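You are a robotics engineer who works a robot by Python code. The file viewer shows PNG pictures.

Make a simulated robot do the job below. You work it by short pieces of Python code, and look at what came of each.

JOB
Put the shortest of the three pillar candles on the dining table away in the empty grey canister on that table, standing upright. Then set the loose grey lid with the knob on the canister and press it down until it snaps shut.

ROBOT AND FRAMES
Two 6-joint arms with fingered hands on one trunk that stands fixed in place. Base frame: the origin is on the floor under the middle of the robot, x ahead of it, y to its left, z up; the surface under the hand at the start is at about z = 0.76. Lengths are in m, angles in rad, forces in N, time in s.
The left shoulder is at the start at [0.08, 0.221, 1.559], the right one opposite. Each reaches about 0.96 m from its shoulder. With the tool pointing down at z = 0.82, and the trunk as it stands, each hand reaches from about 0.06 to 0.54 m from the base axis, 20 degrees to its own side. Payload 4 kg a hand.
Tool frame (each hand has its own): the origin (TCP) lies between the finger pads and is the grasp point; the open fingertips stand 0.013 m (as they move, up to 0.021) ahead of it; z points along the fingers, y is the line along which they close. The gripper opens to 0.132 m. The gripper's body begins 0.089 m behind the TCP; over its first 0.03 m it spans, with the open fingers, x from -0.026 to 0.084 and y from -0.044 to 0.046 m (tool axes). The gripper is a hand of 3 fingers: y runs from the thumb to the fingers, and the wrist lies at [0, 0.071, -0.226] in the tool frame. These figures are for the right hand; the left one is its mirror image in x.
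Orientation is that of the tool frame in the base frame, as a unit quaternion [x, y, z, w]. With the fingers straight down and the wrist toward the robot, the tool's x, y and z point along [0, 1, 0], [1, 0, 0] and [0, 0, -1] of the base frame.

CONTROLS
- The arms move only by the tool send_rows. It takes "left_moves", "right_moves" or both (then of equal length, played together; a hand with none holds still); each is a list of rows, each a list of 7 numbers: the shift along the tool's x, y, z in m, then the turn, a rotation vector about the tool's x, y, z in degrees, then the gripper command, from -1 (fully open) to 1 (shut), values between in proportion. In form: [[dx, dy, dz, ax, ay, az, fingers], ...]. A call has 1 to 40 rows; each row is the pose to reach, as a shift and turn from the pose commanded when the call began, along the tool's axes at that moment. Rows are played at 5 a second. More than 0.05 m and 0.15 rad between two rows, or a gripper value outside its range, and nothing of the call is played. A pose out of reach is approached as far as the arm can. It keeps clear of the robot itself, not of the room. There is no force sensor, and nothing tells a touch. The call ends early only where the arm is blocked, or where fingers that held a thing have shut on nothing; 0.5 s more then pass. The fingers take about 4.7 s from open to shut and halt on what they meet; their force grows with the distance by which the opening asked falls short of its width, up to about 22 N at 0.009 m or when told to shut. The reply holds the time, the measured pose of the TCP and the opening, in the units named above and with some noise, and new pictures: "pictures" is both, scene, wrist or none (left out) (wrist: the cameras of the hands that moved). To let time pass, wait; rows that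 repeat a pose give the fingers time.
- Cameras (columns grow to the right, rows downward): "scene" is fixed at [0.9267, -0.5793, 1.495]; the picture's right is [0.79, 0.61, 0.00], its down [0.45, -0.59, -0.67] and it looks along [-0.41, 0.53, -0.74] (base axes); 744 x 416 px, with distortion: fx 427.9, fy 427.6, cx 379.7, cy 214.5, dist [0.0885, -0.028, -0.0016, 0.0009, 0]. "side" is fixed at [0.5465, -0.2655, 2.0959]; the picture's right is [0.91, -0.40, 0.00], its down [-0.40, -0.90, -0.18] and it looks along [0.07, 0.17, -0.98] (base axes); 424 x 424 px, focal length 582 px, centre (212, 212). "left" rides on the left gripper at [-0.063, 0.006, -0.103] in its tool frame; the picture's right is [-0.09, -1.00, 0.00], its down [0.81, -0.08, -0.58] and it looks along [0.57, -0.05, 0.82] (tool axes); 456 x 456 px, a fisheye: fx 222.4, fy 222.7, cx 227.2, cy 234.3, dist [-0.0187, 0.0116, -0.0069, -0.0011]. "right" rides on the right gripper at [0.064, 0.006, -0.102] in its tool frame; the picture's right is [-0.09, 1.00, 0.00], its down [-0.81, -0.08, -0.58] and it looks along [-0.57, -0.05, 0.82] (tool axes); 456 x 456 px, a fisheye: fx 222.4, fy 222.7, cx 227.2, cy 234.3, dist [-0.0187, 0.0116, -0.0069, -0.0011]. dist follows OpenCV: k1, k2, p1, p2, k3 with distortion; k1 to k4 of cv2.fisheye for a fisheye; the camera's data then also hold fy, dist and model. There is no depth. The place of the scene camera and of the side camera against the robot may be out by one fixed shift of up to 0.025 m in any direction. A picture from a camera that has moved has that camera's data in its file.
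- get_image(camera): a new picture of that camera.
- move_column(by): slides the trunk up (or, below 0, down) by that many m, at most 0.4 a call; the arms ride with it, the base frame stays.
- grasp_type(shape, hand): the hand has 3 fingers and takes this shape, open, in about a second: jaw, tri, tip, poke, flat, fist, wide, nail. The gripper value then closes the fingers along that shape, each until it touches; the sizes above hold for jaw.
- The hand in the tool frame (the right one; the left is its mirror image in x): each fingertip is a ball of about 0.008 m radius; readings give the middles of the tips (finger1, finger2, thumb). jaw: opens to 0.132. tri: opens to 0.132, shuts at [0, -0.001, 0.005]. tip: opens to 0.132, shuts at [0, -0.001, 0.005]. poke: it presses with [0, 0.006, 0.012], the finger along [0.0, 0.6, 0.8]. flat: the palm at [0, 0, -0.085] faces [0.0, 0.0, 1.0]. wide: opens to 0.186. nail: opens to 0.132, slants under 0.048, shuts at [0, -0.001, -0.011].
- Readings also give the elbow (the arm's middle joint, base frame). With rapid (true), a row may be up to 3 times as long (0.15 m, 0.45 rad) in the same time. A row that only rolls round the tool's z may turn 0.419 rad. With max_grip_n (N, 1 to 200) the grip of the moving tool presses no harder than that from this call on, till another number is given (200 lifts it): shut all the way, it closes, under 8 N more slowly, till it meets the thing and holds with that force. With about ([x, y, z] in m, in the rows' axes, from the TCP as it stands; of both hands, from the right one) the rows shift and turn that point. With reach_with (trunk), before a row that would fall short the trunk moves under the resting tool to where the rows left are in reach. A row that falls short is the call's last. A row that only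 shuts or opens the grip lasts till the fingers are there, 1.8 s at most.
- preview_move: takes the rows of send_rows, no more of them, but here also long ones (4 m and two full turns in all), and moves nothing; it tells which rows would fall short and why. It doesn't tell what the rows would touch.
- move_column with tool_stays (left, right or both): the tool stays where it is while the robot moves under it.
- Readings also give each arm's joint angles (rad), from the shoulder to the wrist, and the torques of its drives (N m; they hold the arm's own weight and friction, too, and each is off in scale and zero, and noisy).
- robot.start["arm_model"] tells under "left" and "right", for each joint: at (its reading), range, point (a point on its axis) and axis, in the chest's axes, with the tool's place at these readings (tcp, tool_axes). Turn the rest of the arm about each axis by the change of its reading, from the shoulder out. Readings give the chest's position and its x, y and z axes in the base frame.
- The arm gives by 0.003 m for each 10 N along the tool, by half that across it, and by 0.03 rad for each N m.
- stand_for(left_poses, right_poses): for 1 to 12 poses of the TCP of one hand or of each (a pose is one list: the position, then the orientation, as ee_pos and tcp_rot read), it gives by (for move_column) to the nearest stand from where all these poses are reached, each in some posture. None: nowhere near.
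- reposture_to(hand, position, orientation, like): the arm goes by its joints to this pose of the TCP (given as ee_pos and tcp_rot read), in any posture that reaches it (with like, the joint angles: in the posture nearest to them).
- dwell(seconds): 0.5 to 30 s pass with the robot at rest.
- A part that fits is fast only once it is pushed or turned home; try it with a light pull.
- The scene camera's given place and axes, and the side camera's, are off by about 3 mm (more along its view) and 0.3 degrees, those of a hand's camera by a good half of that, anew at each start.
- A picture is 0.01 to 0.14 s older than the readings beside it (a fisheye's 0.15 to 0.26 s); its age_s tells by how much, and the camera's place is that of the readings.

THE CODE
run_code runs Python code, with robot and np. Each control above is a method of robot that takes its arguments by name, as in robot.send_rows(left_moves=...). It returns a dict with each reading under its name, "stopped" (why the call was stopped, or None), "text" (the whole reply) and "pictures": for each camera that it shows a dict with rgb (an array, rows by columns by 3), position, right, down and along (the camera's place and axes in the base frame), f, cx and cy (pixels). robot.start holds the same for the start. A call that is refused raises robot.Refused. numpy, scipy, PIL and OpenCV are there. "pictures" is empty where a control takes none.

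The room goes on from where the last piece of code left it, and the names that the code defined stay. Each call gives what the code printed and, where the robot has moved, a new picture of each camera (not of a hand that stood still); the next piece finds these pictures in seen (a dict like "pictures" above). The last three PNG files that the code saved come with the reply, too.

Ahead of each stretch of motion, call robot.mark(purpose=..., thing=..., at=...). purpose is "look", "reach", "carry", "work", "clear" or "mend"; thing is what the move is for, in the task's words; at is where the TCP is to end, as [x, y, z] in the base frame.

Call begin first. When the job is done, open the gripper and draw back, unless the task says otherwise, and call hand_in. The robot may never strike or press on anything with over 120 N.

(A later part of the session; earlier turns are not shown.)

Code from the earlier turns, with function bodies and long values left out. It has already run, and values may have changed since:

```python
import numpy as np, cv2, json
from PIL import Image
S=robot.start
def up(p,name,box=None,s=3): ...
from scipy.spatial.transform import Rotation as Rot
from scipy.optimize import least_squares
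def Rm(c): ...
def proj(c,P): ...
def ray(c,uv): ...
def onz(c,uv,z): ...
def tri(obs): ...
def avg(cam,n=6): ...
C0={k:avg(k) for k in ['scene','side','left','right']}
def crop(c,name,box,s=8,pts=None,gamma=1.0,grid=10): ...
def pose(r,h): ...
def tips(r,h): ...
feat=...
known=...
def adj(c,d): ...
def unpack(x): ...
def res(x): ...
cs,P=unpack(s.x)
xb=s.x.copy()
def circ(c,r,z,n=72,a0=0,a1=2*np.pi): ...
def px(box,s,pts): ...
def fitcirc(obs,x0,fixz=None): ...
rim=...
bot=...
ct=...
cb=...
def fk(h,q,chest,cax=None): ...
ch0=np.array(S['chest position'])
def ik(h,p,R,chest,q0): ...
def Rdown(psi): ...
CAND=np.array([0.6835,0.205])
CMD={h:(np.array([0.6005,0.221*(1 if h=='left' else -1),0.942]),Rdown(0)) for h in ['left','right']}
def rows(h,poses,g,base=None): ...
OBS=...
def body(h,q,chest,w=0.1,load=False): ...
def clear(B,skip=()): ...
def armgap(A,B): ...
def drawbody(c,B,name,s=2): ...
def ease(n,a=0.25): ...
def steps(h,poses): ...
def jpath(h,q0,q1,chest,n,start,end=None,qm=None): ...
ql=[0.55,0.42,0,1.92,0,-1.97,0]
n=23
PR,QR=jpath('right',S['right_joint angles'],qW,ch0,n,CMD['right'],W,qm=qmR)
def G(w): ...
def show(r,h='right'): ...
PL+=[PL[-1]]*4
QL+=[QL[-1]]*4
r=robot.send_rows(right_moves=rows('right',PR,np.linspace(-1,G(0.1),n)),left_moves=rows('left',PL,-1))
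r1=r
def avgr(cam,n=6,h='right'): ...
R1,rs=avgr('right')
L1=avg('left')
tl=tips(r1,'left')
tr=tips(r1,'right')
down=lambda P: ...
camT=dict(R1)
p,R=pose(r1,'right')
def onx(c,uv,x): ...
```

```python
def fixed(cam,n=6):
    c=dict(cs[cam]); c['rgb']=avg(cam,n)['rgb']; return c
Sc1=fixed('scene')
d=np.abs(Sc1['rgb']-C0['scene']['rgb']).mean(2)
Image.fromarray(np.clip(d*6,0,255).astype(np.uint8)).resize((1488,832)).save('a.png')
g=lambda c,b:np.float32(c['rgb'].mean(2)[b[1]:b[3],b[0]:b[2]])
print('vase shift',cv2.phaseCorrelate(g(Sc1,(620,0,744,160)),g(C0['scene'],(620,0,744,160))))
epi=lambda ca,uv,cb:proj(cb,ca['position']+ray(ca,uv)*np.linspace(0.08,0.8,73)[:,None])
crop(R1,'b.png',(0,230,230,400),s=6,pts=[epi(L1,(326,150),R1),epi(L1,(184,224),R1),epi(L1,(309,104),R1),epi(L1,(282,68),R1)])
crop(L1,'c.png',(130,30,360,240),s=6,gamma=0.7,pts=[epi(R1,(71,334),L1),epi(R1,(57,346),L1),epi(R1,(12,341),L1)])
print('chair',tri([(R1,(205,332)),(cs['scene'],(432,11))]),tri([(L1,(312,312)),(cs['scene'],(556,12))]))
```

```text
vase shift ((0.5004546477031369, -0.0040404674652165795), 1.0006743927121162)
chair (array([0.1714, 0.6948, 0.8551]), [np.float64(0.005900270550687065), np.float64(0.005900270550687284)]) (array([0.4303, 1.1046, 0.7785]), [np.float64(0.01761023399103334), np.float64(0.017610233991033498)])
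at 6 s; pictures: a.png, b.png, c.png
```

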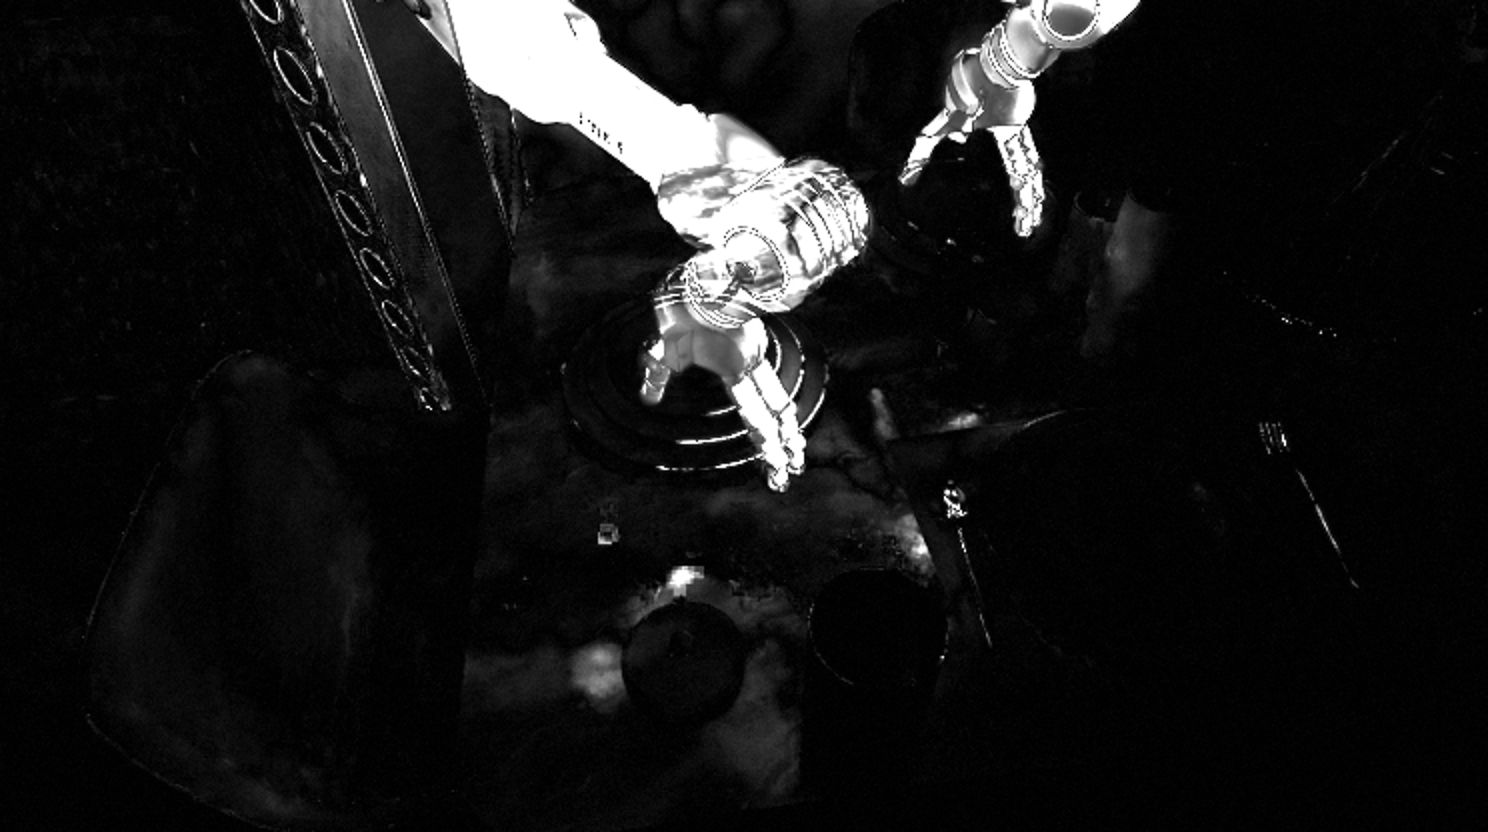

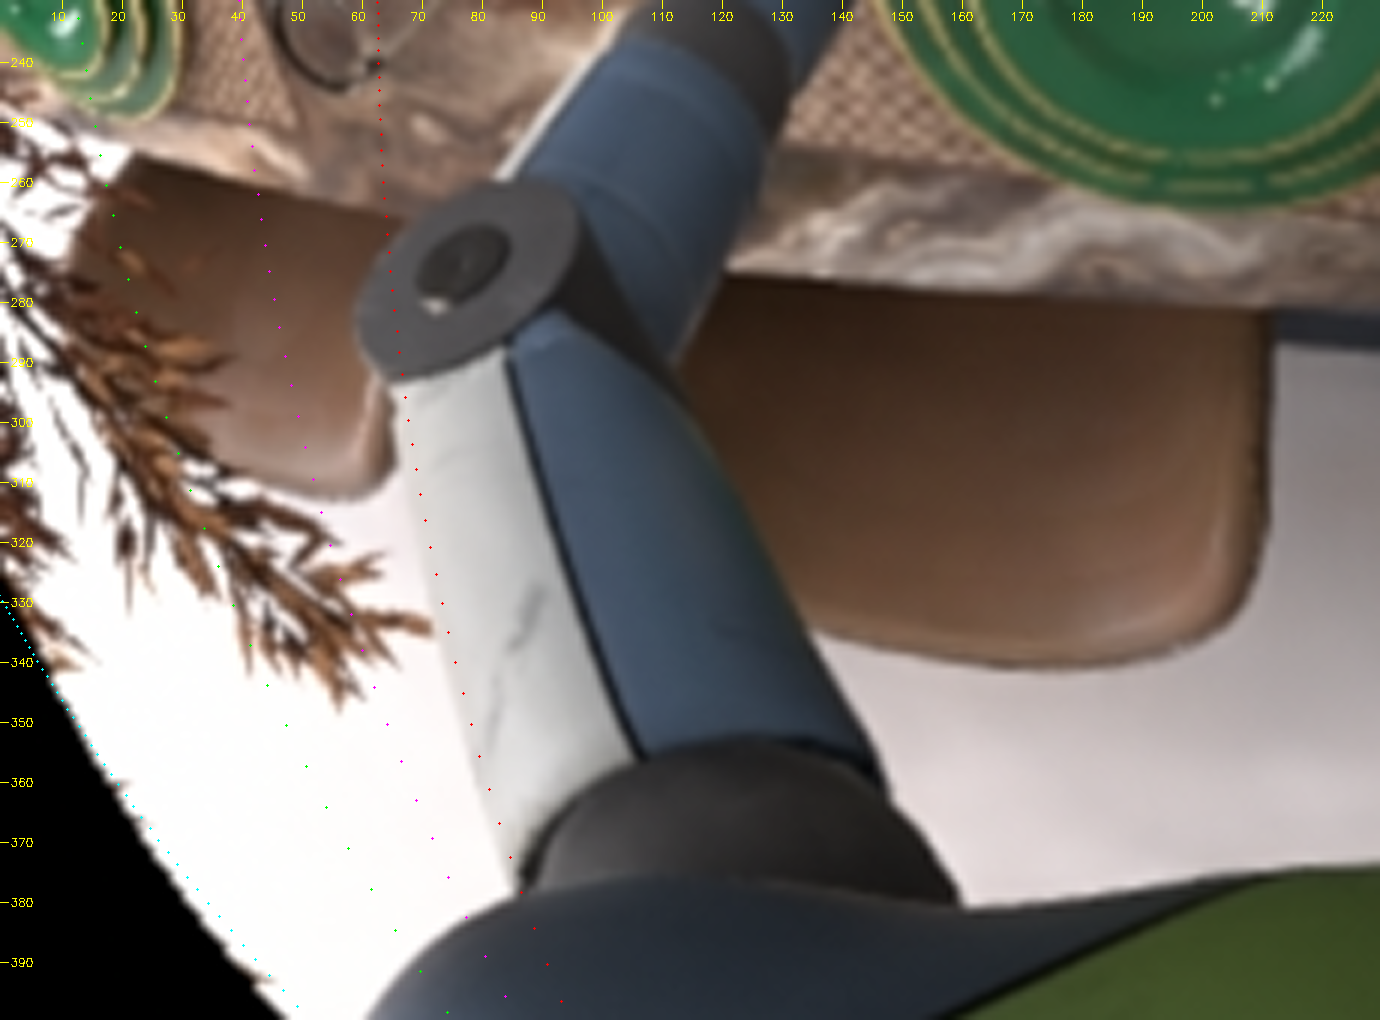

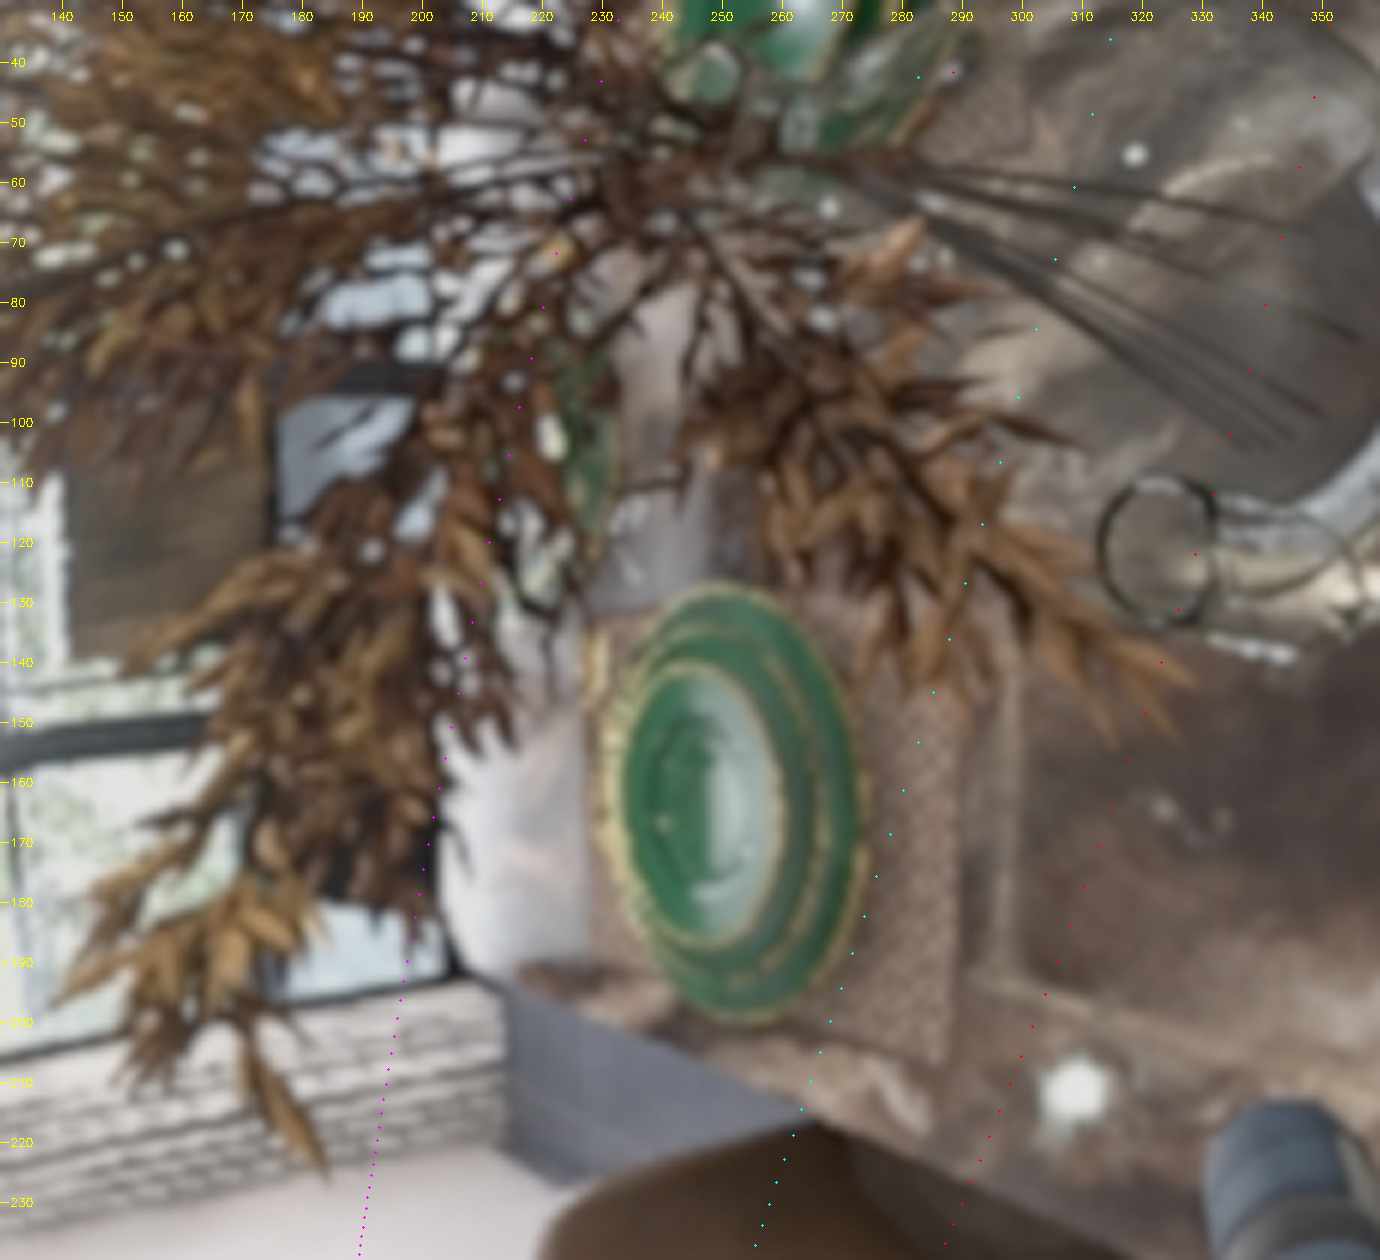

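```python
qL=r1['left_joint angles']; ql2=[0.80,0.33,0,2.10,0,-1.97,0]
PL,QL=jpath('left',qL,ql2,ch0,6,CMD['left'])
print([p for p,_ in PL],steps('left',PL))
br=np.array([[0.656,0.536,1.156],[0.67,0.54,1.18],[0.748,0.854,1.19]])
Bb=body('left',ql2,ch0,0.132)
print('horizontal gap to branch tips',(np.linalg.norm(Bb[1][:,None,:2]-br[None,:,:2],axis=2)-Bb[2][:,None]).min(0), 'lowest',(Bb[1][:,2]-Bb[2]).min()-0.27,clear(body('left',ql2,ch0+[0,0,-0.27],0.132)))
print(L1['position']+ray(L1,(184,224))*np.array([0.2,0.25,0.3,0.35])[:,None])
robot.mark(purpose='reach',thing='shortest pillar candle',at=[0.6835,0.205,0.832])
r=robot.send_rows(left_moves=rows('left',PL,-1),pictures='wrist'); CMD['left']=PL[-1]; show(r,'left'); r2=r
L2=avg('left'); tl=tips(r,'left')
crop(L2,'a.png',(0,0,456,456),s=3,gamma=0.7,grid=50,pts=[proj(L2,down(tl)),epi(L1,(184,224),L2),proj(L2,br)])
```

```text
[array([0.6018, 0.5548, 1.2746]), array([0.5784, 0.5768, 1.2793]), array([0.5529, 0.598 , 1.2842]), array([0.5263, 0.6177, 1.2893]), array([0.4998, 0.635 , 1.2942]), array([0.489 , 0.6414, 1.2962])] (np.float64(0.03358216054159973), 0.05658532116657413)
horizontal gap to branch tips [0.1574 0.1717 0.2791] lowest 0.8782659696314288 [(0.131, 'plateL', 'thumb'), (0.247, 'flute2', 'f1'), (0.25, 'plateR', 'upper')]
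[[0.6458 0.6216 1.2721]
 [0.6656 0.6654 1.2583]
 [0.6853 0.7092 1.2444]
 [0.7051 0.753  1.2306]]
t 7.9 stopped None pos [0.4869 0.6416 1.2963] z [ 0.6429  0.6522 -0.4016] psi 45.66 w 0.132
 tips [[-0.0118, 0.0739, 0.0054], [0.0123, 0.0739, 0.0051], [-0.0004, -0.0752, 0.0036]] 
 q [0.808, 0.321, 0.0, 2.126, 0.009, -1.984, -0.007] tau [-0.02, 13.23, -0.52, 6.56, -0.05, 0.55, 0.04] chest [0.0052, 0.0025, 1.5587]
at 8 s; pictures: scene, left, side, a.png
```

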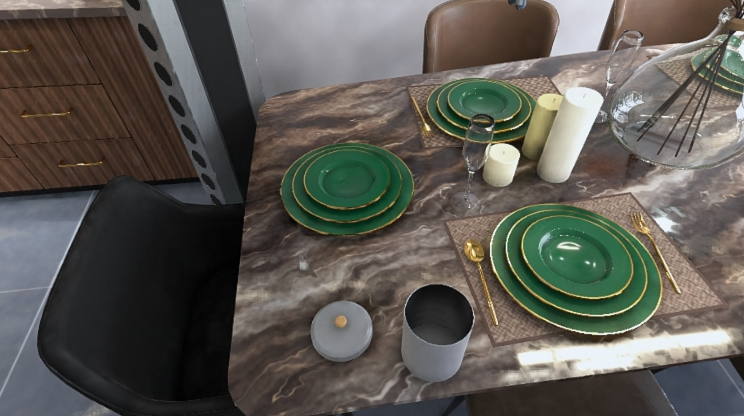

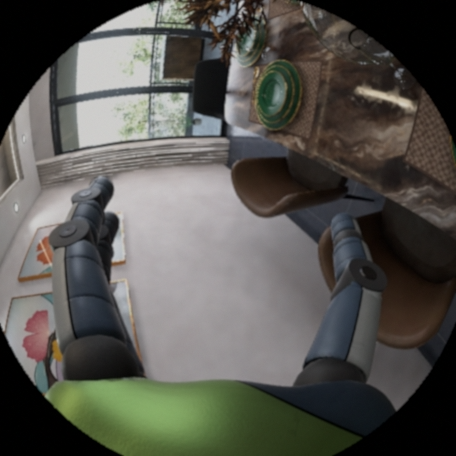

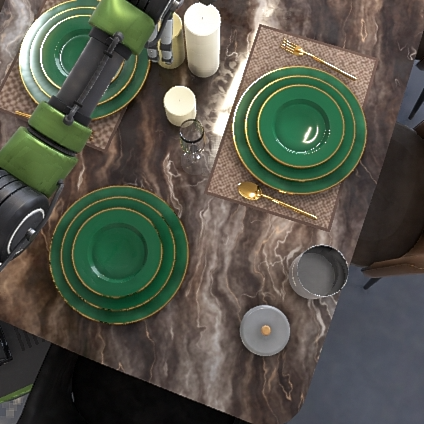

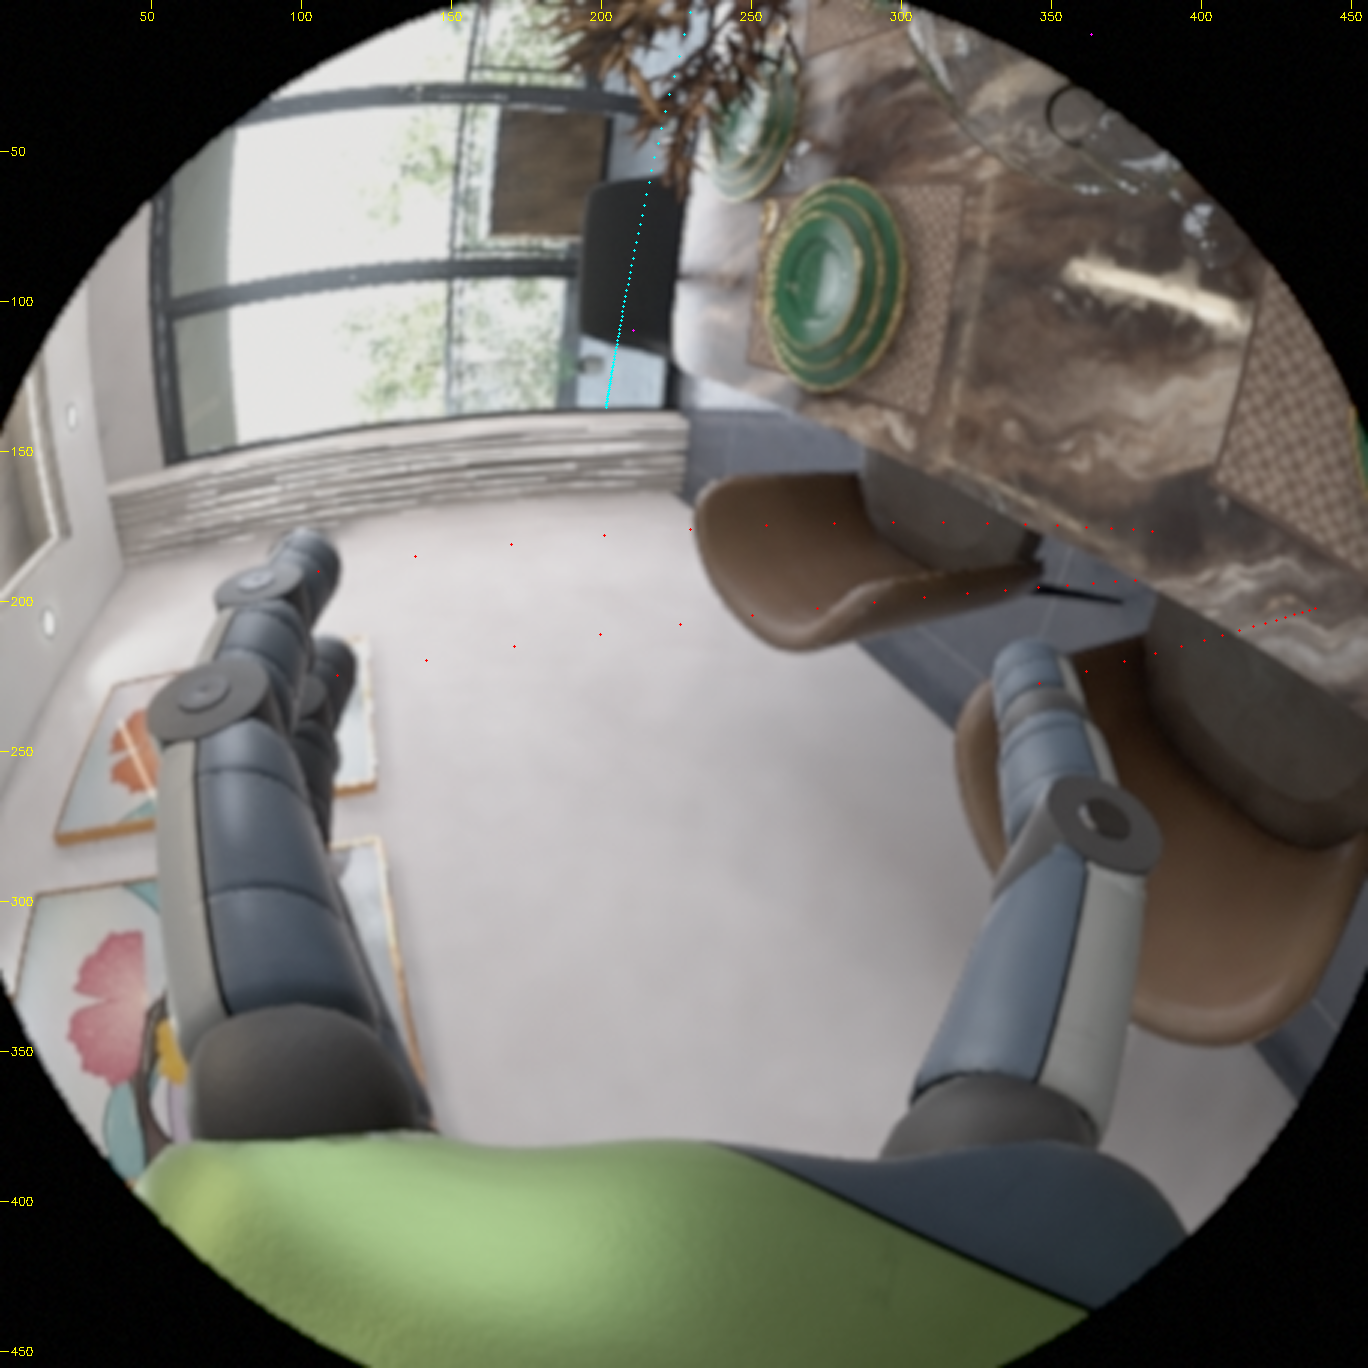

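```python
r=robot.move_column(by=-0.28); print(r['text']); show(r); r3=r
for h in CMD: CMD[h]=(CMD[h][0]+[0,0,-0.28],CMD[h][1])
R3=avg('right'); Sc3=fixed('scene'); Sd3=fixed('side')
crop(R3,'a.png',(0,0,456,456),s=3,grid=50,pts=[proj(R3,tips(r,'right')),proj(R3,circ(CAND,0.036,0.836)),proj(R3,circ(CAND,0.036,0.762)),proj(R3,circ(OBS['flute'],0.025,0.983)),proj(R3,circ(OBS['tall'],0.0376,0.97))])
crop(Sc3,'b.png',(420,20,640,220),s=6,pts=[proj(Sc3,tips(r,'right')),proj(Sc3,circ(CAND,0.036,0.836))])
```

```text
time_s: 11.8
left_ee_pos: [0.4863, 0.6407, 1.017]
left_tcp_rot: [0.316, 0.775, 0.507, 0.207]
left_grip_width: 0.132
left_shape: jaw
left_fingertips: [[-0.0118, 0.0739, 0.0054], [0.0123, 0.0739, 0.0051], [-0.0004, -0.0752, 0.0036]]
left_joint angles: [0.808, 0.325, 0.0, 2.128, 0.007, -1.988, -0.007]
left_joint torques: [-0.18, 12.69, -0.52, 6.23, -0.02, 0.54, -0.04]
left_elbow: [0.1905, 0.3322, 0.9356]
right_ee_pos: [0.6789, 0.2042, 0.9029]
right_tcp_rot: [0.961, -0.275, -0.001, 0.001]
right_grip_width: 0.0993
right_shape: jaw
right_fingertips: [[0.0122, 0.0583, 0.0039], [-0.0114, 0.058, 0.0049], [0.0, -0.0592, 0.0039]]
right_joint angles: [-0.576, 0.942, 0.0, 0.862, 0.298, -1.171, 2.679]
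right_joint torques: [0.3, 16.82, 0.02, 6.64, 0.22, 0.4, -0.04]
right_elbow: [0.3528, -0.0426, 1.0894]
trunk travel left (down, up): [-0.531, 0.309]
chest position: [0.0035, 0.0027, 1.278]
chest axes: [[1.0, 0.0, -0.0029], [0.0, 1.0, -0.002], [0.0029, 0.002, 1.0]]
t 11.8 stopped None pos [0.6789 0.2042 0.9029] z [-0.0025 -0.0014 -1.    ] psi -121.94 w 0.0993
 tips [[0.0122, 0.0583, 0.0039], [-0.0114, 0.058, 0.0049], [0.0, -0.0592, 0.0039]] 
 q [-0.576, 0.942, 0.0, 0.862, 0.298, -1.171, 2.679] tau [0.3, 16.82, 0.02, 6.64, 0.22, 0.4, -0.04] chest [0.0035, 0.0027, 1.278]
at 12 s; pictures: scene, right, left, side, a.png, b.png
```

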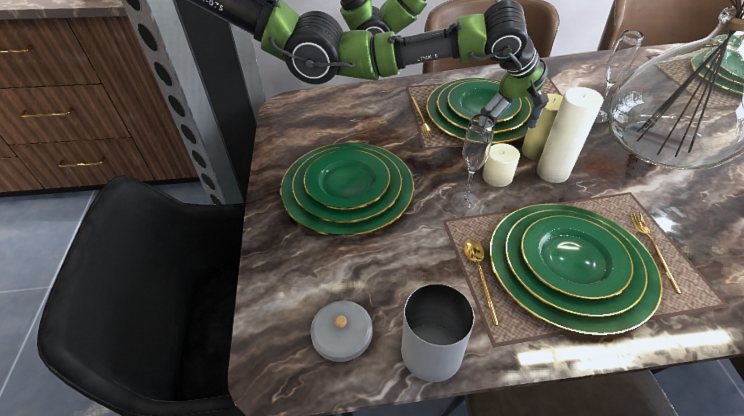

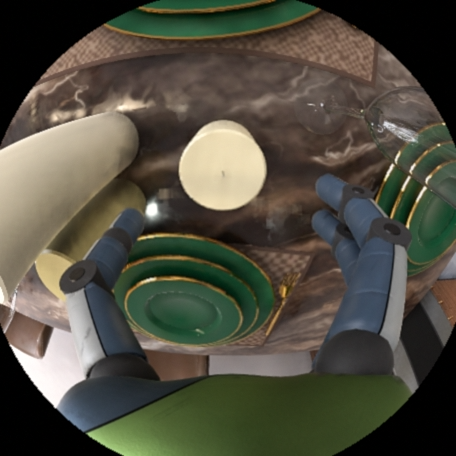

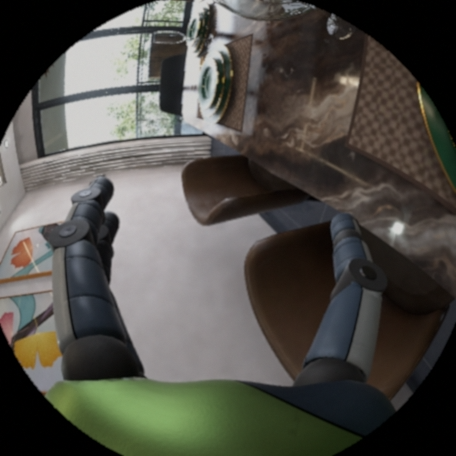

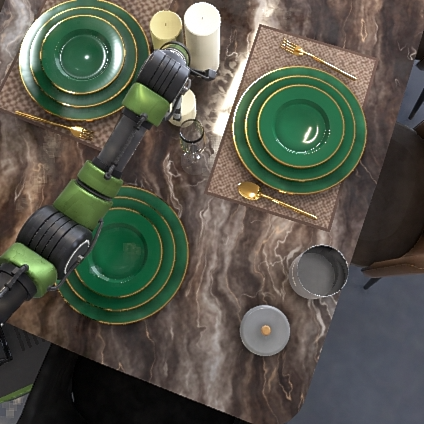

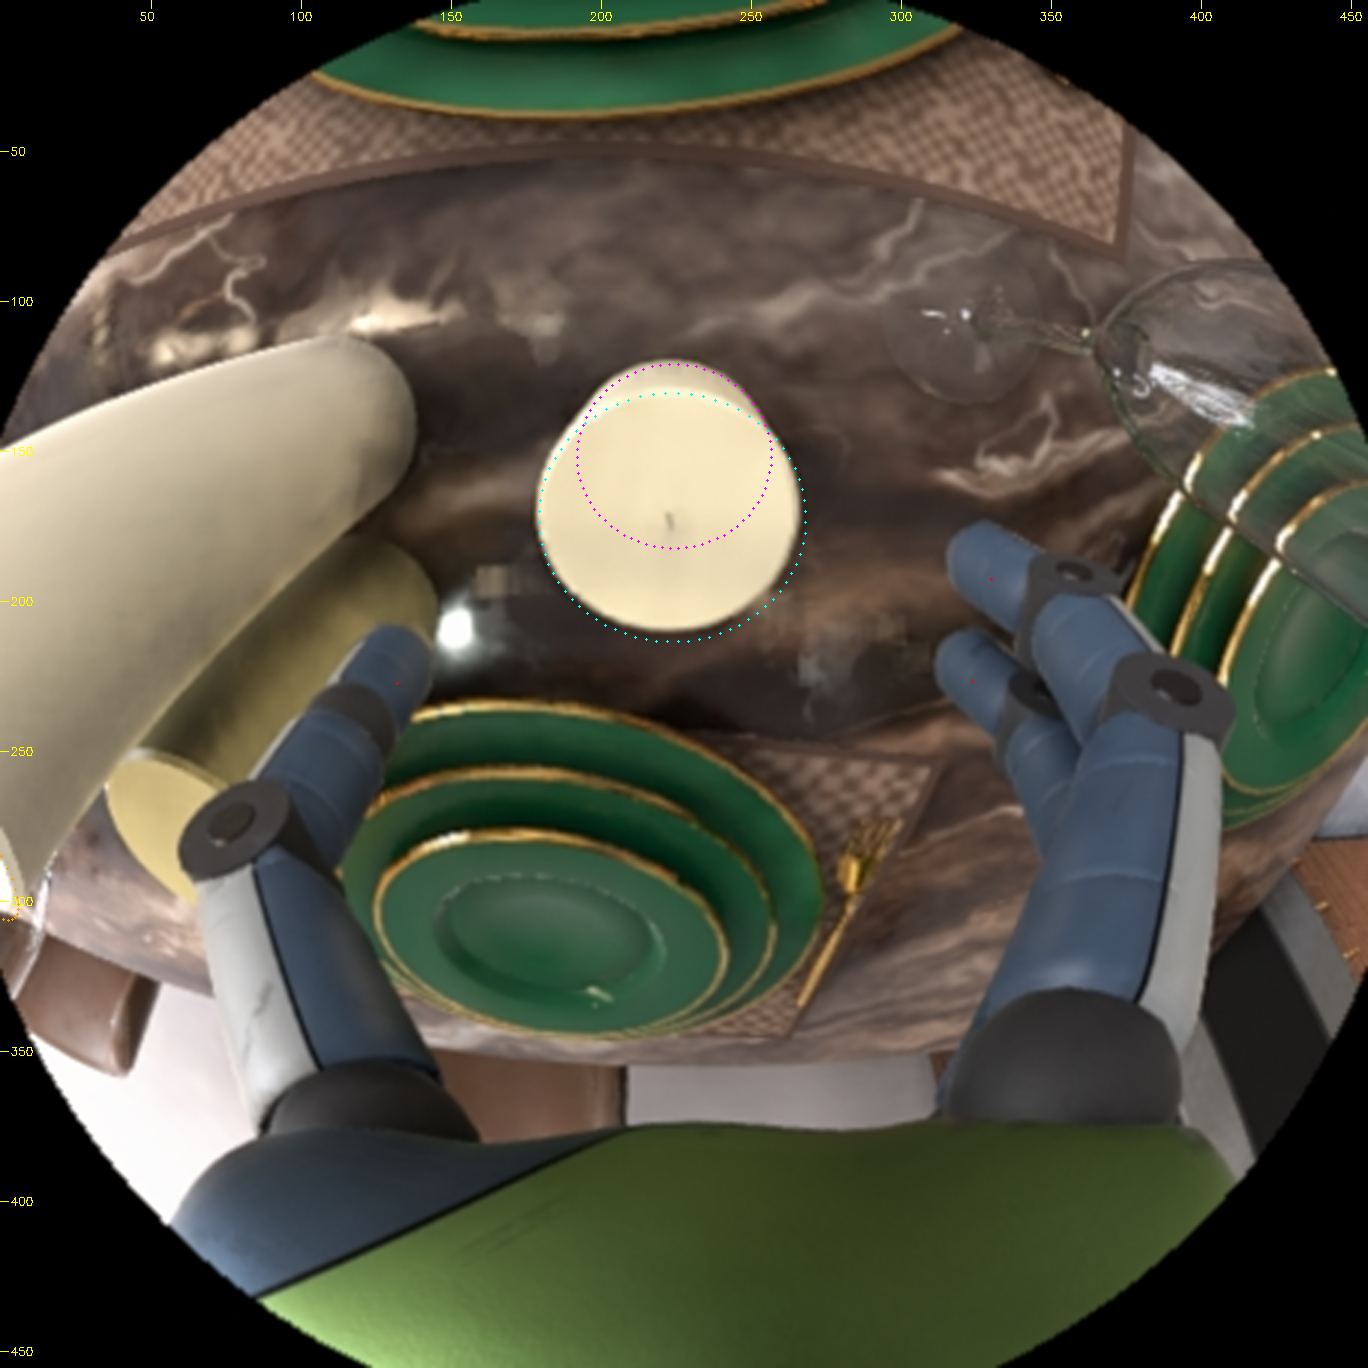

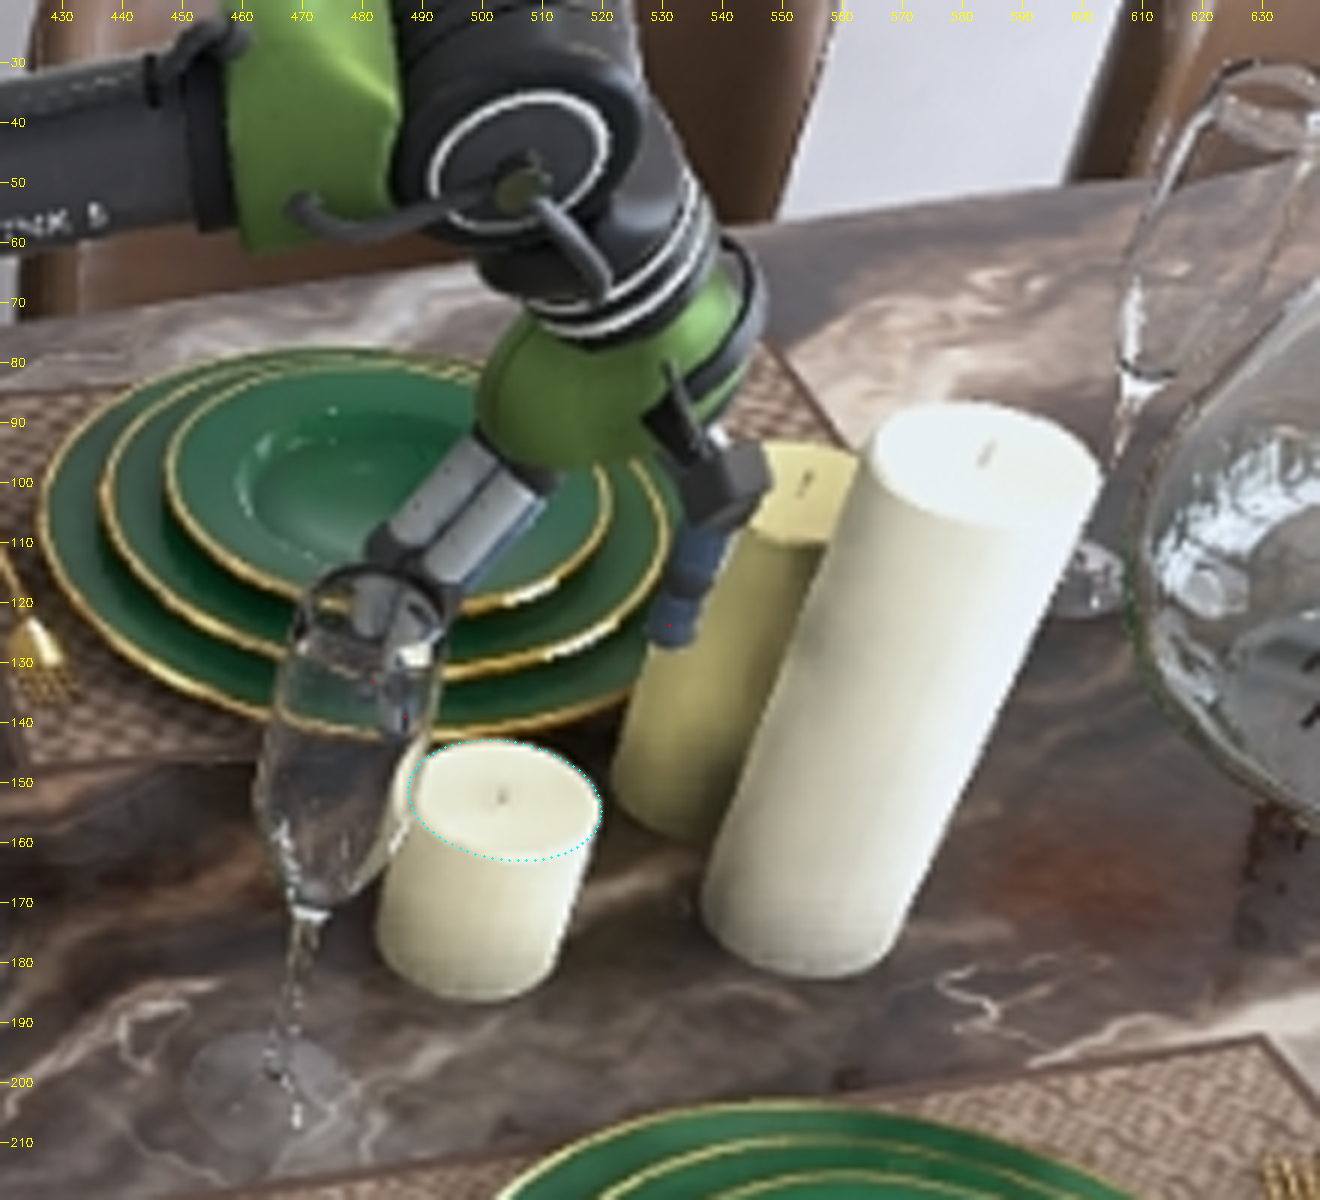

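```python
from scipy.ndimage import map_coordinates, gaussian_filter
ZT=0.761
def rect(c,ctr,half=0.035,res=0.001,z=ZT):
    a=np.arange(-half,half+1e-9,res); X,Y=np.meshgrid(ctr[0]+a,ctr[1]+a); uv=proj(c,np.c_[X.ravel(),Y.ravel(),np.full(X.size,z)])
    H,Wd=c['rgb'].shape[:2]
    if uv.min()<2 or uv[:,0].max()>Wd-3 or uv[:,1].max()>H-3: return None
    if c.get('model')=='fisheye' and np.hypot(uv[:,0]-c['cx'],uv[:,1]-c['cy']).max()>235: return None
    rgb=np.stack([map_coordinates(c['rgb'][...,k],[uv[:,1],uv[:,0]],order=1).reshape(X.shape) for k in range(3)],-1)
    if (rgb[...,0]<rgb[...,1]-1).mean()>0.02 or (rgb[...,0]<rgb[...,2]-8).mean()>0.02: return None
    g=np.log(rgb.mean(2)+10); return np.float32(gaussian_filter(g,1.5)-gaussian_filter(g,7))
def matches(views,pts):
    out=[]
    for p in pts:
        ims={k:rect(c,p) for k,c in views.items()}; ims={k:v for k,v in ims.items() if v is not None}
        if len(ims)<2: continue
        best=None
        for ref in [k for k in ['scene','side'] if k in ims]:
            T=ims[ref][12:-12,12:-12]; o={ref:proj(views[ref],[*p,ZT])[0]}
            gy,gx=np.gradient(T); ev=np.linalg.eigvalsh([[np.mean(gx*gx),np.mean(gx*gy)],[np.mean(gx*gy),np.mean(gy*gy)]])
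            if ev[0]/ev[1]<0.18: continue
            for k,I in ims.items():
                if k==ref: continue
                m=cv2.matchTemplate(I,T,cv2.TM_CCOEFF_NORMED); j,i=np.unravel_index(m.argmax(),m.shape)
                if m.max()<0.82 or min(i,j)<1 or max(i,j)>23: continue
                gr=np.array([m[j,i+1]-m[j,i-1],m[j+1,i]-m[j-1,i]])/2; xy=(m[j+1,i+1]+m[j-1,i-1]-m[j+1,i-1]-m[j-1,i+1])/4
                d=-np.linalg.solve([[m[j,i+1]+m[j,i-1]-2*m[j,i],xy],[xy,m[j+1,i]+m[j-1,i]-2*m[j,i]]],gr)
                if np.abs(d).max()>1.5: continue
                o[k]=proj(views[k],[p[0]+(i-12+d[0])*0.001,p[1]+(j-12+d[1])*0.001,ZT])[0]
            if best is None or len(o)>len(best): best=o
        if best and len(best)>1: out.append((p,best))
    return out
RAW={'scene':C0['scene'],'side':C0['side'],'left':C0['left'],'right':C0['right'],'R1':R1,'R3':R3}
READ={'left':pose(S,'left'),'right':pose(S,'right'),'R1':pose(r1,'right'),'R3':pose(r3,'right')}
V={'scene':Sc1,'side':dict(cs['side']),'left':cs['left'],'right':cs['right'],'R1':R1,'R3':R3}
grid=[(x,y) for x in np.arange(0.3,1.0,0.03) for y in np.arange(-0.5,0.45,0.03)]
M=matches(V,grid); print(len(M),{k:sum(k in o for _,o in M) for k in V})
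for k in ['right','R1','R3']:
    p,R=READ[k]; print(k,R.inv().apply(RAW[k]['position']-p),R.inv().apply(RAW[k]['along']))
```

```text
181 {'scene': 148, 'side': 125, 'left': 53, 'right': 63, 'R1': 110, 'R3': 30}
right [ 0.0639  0.0067 -0.1022] [-0.5756 -0.0513  0.8161]
R1 [ 0.0644  0.0056 -0.1042] [-0.5719 -0.0536  0.8186]
R3 [ 0.0637  0.0047 -0.1027] [-0.5715 -0.0507  0.8191]
at 12 s; pictures: none, as the robot has not moved
```

```python
from scipy.sparse import lil_matrix
def mount():
    ks=[k for k in READ if k!='left']
    t=np.mean([READ[k][1].inv().apply(RAW[k]['position']-READ[k][0]) for k in ks],0)
    R=Rot.concatenate([READ[k][1].inv()*Rot.from_matrix(Rm(RAW[k]).T) for k in ks]).mean(); return t,R
def toolpose(k):
    t,Rn=mount(); Rc=Rot.from_matrix(Rm(RAW[k]).T)*Rn.inv(); p,R=READ[k]
    Ra=Rot.concatenate([R,Rc]).mean(); return (p+RAW[k]['position']-Ra.apply(t))/2,Ra
def camat(c,p,R,t,Rn):
    c=dict(c); c['position']=p+R.apply(t); A=(R*Rn).as_matrix(); c['right'],c['down'],c['along']=A.T; return c
KNOWN=[('scene','right',np.array(S['right_fingertips'][2]),(325.5,196.5)),('scene','right',np.array(S['right_fingertips'][1]),(388.7,240.3)),('scene','right',np.array(S['right_fingertips'][0]),(397.3,232.3)),
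 ('scene','R3',np.array([0,-0.0592,0.004]),(531.3,124.2))]
def bundle(M,feat):
    rk=[k for k in READ if k!='left']; TP={k:toolpose(k) for k in rk}; t0,Rn0=mount()
    def un(x):
        V={'scene':adj(RAW['scene'],x[0:6]+np.r_[x[18:21],0,0,0]),'side':adj(RAW['side'],x[6:12]+np.r_[x[18:21],0,0,0]),'left':adj(RAW['left'],x[12:18])}
        t=t0+x[21:24]; Rn=Rot.from_rotvec(x[24:27])*Rn0; T={}
        for i,k in enumerate(rk):
            d=x[28+6*i:34+6*i]; T[k]=(TP[k][0]+d[:3],Rot.from_rotvec(d[3:])*TP[k][1]); V[k]=camat(RAW[k],*T[k],t,Rn)
        return V,T,(t,Rn),0.761+x[27]
    idx={k:[i for i,(p,o) in enumerate(M) if k in o] for k in RAW}; uv={k:np.array([M[i][1][k] for i in idx[k]]) for k in RAW}
    def f(x):
        V,T,mt,z=un(x); r=[x[0:3]/0.003,x[3:6]/0.005,x[6:9]/0.003,x[9:12]/0.005,x[12:15]/0.0018,x[15:18]/0.0035,x[18:21]/0.015,x[21:24]/0.0016,x[24:27]/0.003]
        for i in range(len(rk)): r+=[x[28+6*i:31+6*i]/0.0005,x[31+6*i:34+6*i]/0.0015]
        A=np.zeros((len(M),3)); Wt=np.zeros(len(M))
        for k in RAW:
            if not idx[k]: continue
            P=onz(V[k],uv[k],z); w=(V[k]['f']/np.linalg.norm(P-V[k]['position'],axis=1))**2; A[idx[k]]+=P*w[:,None]; Wt[idx[k]]+=w
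        A/=Wt[:,None]
        for k in RAW:
            if idx[k]:
                e=((proj(V[k],A[idx[k]])-uv[k])/0.35).ravel(); r.append(np.sign(e)*np.sqrt(np.log1p(e*e)))
        for n,o in feat.items():
            P=tri([(V[k],u) for k,u in o.items()])[0]
            for k,u in o.items(): r.append((proj(V[k],P)[0]-u)/0.6)
        for k,tk,v,u in KNOWN: r.append((proj(V[k],T[tk][0]+T[tk][1].apply(v))[0]-u)/0.8)
        for k,p,u in known[3:]: r.append((proj(V[k],p)[0]-u)/1.0)
        return np.concatenate(r)
    x0=np.zeros(28+6*len(rk)); x0[:18]=xb[:18]; x0[18:21]=xb[24:27]
    s=least_squares(f,x0,x_scale=0.001); sd=np.sqrt(np.diag(np.linalg.inv(s.jac.T@s.jac)))
    print('cost',s.cost,len(s.fun),'mount',s.x[21:27],'+-',sd[21:27],'z',0.761+s.x[27],sd[27]); print(s.x[28:].reshape(-1,6))
    return un(s.x)
feat['wick']['R3']=(222.9,174); feat['wickT']['R1']=(130.8,132)
V,TP,MT,ZT=bundle(M,feat)
def sub(obs,keys): return [(V[k],o[1]) for k,o in zip(keys,obs)]
print('rim',fitcirc(sub(rim,['scene','side','right']),[0.8,-0.27,0.89,0.053]))
print('bot',fitcirc(sub(bot,['scene','side','right']),[0.8,-0.27,0.76,0.053]))
def edgepts(c,ctr,r,z,angs,w=5,sign=0,chan=None):
    im=c['rgb'].mean(2) if chan is None else chan; out=[]
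    for a in np.radians(angs):
        P=lambda b:proj(c,[ctr[0]+r*np.cos(b),ctr[1]+r*np.sin(b),z])[0]
        u=P(a); t=P(a+0.01)-P(a-0.01); t/=np.linalg.norm(t); n=np.array([t[1],-t[0]])
        if n@(u-proj(c,[*ctr[:2],z])[0])<0: n=-n
        s=np.arange(-w,w+0.01,0.1); pr=np.mean([map_coordinates(im,[(u[1]+s*n[1]+k*t[1]),(u[0]+s*n[0]+k*t[0])],order=1) for k in (-1,0,1)],0)
        g=np.gradient(gaussian_filter(pr,6)); g=np.abs(g) if sign==0 else sign*g
        out.append(u+n*s[g.argmax()])
    return np.array(out)
e3=edgepts(V['R3'],CAND,0.036,0.835,np.arange(40,260,12),sign=-1)
print('ctop',fitcirc(sub(ct,['scene','side','left'])+[(V['R3'],e3)],[0.68,0.2,0.83,0.036]))
e3b=edgepts(V['R3'],CAND,0.036,0.762,np.arange(-75,15,12),sign=-1)
print('cbot',fitcirc(sub(cb,['scene','side','left'])+[(V['R3'],e3b)],[0.68,0.2,0.76,0.036]))
for n_,o in feat.items(): print(n_,tri([(V[k],u) for k,u in o.items()])[0])
print('tool',TP['R3'][0],TP['R3'][1].apply([0,0,1]))
```

```text
cost 69.35535766766378 1169 mount [-0.0019 -0.0002 -0.0011 -0.0002 -0.0022 -0.0001] +- [0.0005 0.0005 0.0008 0.0012 0.0012 0.0017] z 0.7605163399773991 0.0009597942566735454
[[ 0.      0.0001 -0.0003 -0.0003  0.0006  0.0008]
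 [-0.0001  0.0001  0.0002  0.0004 -0.0001 -0.    ]
 [ 0.0001 -0.0002  0.0002 -0.0011  0.0005 -0.0007]]
rim (array([ 0.8007, -0.2711,  0.8952,  0.0522]), np.float64(0.2611963933138856))
bot (array([ 0.8   , -0.2714,  0.7621,  0.0527]), np.float64(0.236190567410066))
ctop (array([0.6838, 0.2059, 0.8346, 0.0358]), np.float64(0.29493965781738307))
cbot (array([0.6828, 0.2065, 0.7616, 0.0365]), np.float64(0.18975693375086483))
knob [ 0.6517 -0.3379  0.7983]
m1 [ 0.882  -0.1979  0.7613]
spoon [ 0.8668 -0.157   0.7628]
m2 [0.6542 0.001  0.7633]
m3 [0.4786 0.1893 0.7579]
wick [0.6827 0.206  0.8372]
wickT [0.7829 0.3    0.9739]
m4 [0.9514 0.3392 0.7597]
tool [0.6791 0.2044 0.9029] [-0.0024 -0.0034 -1.    ]
at 12 s; pictures: none, as the robot has not moved
```

```python
from scipy.spatial.transform import Slerp
CAND=np.array([0.6835,0.206]); CAN=np.array([0.8005,-0.2712]); LID=np.array([0.6517,-0.3379])
def lin(a,b,n,a_=0.3):
    sl=Slerp([0,1],Rot.concatenate([a[1],b[1]])); return [(np.array(a[0])+(np.array(b[0])-a[0])*s,sl(min(s,1))) for s in ease(n,a_)]
CMD['right']=(TP['R3'][0].copy(),TP['R3'][1])
goal=(np.array([*CAND,0.829]),Rdown(-126))
P=lin(CMD['right'],goal,8); ch=np.array(r3['chest position'])
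q=r3['right_joint angles']
for p,R in P:
    q,e=ik('right',p,R,ch,q); print(p,q,round(e,4),clear(body('right',q,ch,0.118)))
pv=robot.preview_move(right_moves=rows('right',P,G(0.096))); print(pv['text'])
if 'every row is in reach' in pv['text']:
    r=robot.send_rows(right_moves=rows('right',P,G(0.094))); CMD['right']=P[-1]; show(r); r4=r
    def handcam(r,n=6):
        c=avg('right',n); t,Rn=mount(); Rc=Rot.from_matrix(Rm(c).T)*Rn.inv(); p,R=pose(r,'right')
        Ra=Rot.concatenate([R,Rc]).mean(); pa=(p+c['position']-Ra.apply(t))/2
        v=camat(c,pa,Ra,*MT); v['tool']=(pa,Ra); v['raw']=c; return v
    R4=handcam(r); Sc4=fixed('scene'); Sc4={**V['scene'],'rgb':Sc4['rgb']}
    print(R4['tool'][0])
    crop(R4,'a.png',(60,100,400,380),s=4,grid=20,pts=[proj(R4,tips(r,'right')),proj(R4,circ(CAND,0.036,0.8346))])
    crop(Sc4,'b.png',(420,20,640,220),s=6,pts=[proj(Sc4,tips(r,'right'))])
```

```text
[0.6793 0.2045 0.8998] [-0.5723  0.9605  0.      0.8271  0.3005 -1.1586  2.6729] 0.0 [(0.017, 'flute', 'f1'), (0.027, 'tall', 'thumb'), (0.044, 'mid', 'thumb')]
[0.6798 0.2047 0.8908] [-0.5729  0.9574  0.      0.8067  0.2981 -1.1331  2.6746] 0.0 [(0.017, 'flute', 'f1'), (0.026, 'tall', 'thumb'), (0.044, 'mid', 'thumb')]
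[0.6806 0.2049 0.8784] [-0.5737  0.9547  0.      0.7756  0.2952 -1.0965  2.6766] 0.0 [(0.018, 'flute', 'f1'), (0.025, 'tall', 'thumb'), (0.044, 'mid', 'thumb')]
[0.6813 0.2052 0.8659] [-0.5745  0.9542  0.      0.7401  0.2929 -1.0578  2.6783] 0.0 [(0.018, 'flute', 'f1'), (0.024, 'tall', 'thumb'), (0.044, 'mid', 'thumb')]
[0.6821 0.2055 0.8534] [-0.5753  0.9563  0.      0.6997  0.2913 -1.0167  2.6793] 0.0 [(0.019, 'flute', 'f1'), (0.023, 'tall', 'thumb'), (0.045, 'mid', 'thumb')]
[0.6828 0.2057 0.841 ] [-0.5761  0.9615  0.      0.6533  0.2907 -0.973   2.6794] 0.0 [(0.02, 'flute', 'f1'), (0.021, 'tall', 'thumb'), (0.045, 'mid', 'thumb')]
[0.6833 0.2059 0.832 ] [-0.5767  0.9677  0.      0.6147  0.291  -0.9389  2.6786] 0.0 [(0.014, 'flute', 'wrist'), (0.021, 'tall', 'thumb'), (0.045, 'mid', 'thumb')]
[0.6835 0.206  0.829 ] [-0.5769  0.9705  0.      0.6004  0.2914 -0.9268  2.6781] 0.0 [(0.012, 'flute', 'wrist'), (0.02, 'tall', 'thumb'), (0.045, 'mid', 'thumb')]
every row is in reach
right fingertips at the last pose, as now bent (base frame): [[0.66, 0.153, 0.823], [0.641, 0.167, 0.823], [0.719, 0.255, 0.824]]
t 13.8 stopped None pos [0.6841 0.2072 0.8274] z [-0.0012 -0.0038 -1.    ] psi -126.11 w 0.0954
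 tips [[0.0125, 0.0541, 0.005], [-0.0113, 0.0555, 0.0048], [-0.0002, -0.0564, 0.0052]] 
 q [-0.583, 0.956, 0.0, 0.614, 0.286, -0.922, 2.686] tau [0.15, 17.67, 0.27, 6.47, 0.08, 0.41, 0.02] chest [0.0034, 0.0027, 1.278]
[0.684  0.2066 0.8269]
at 14 s; pictures: scene, right, side, a.png, b.png
```

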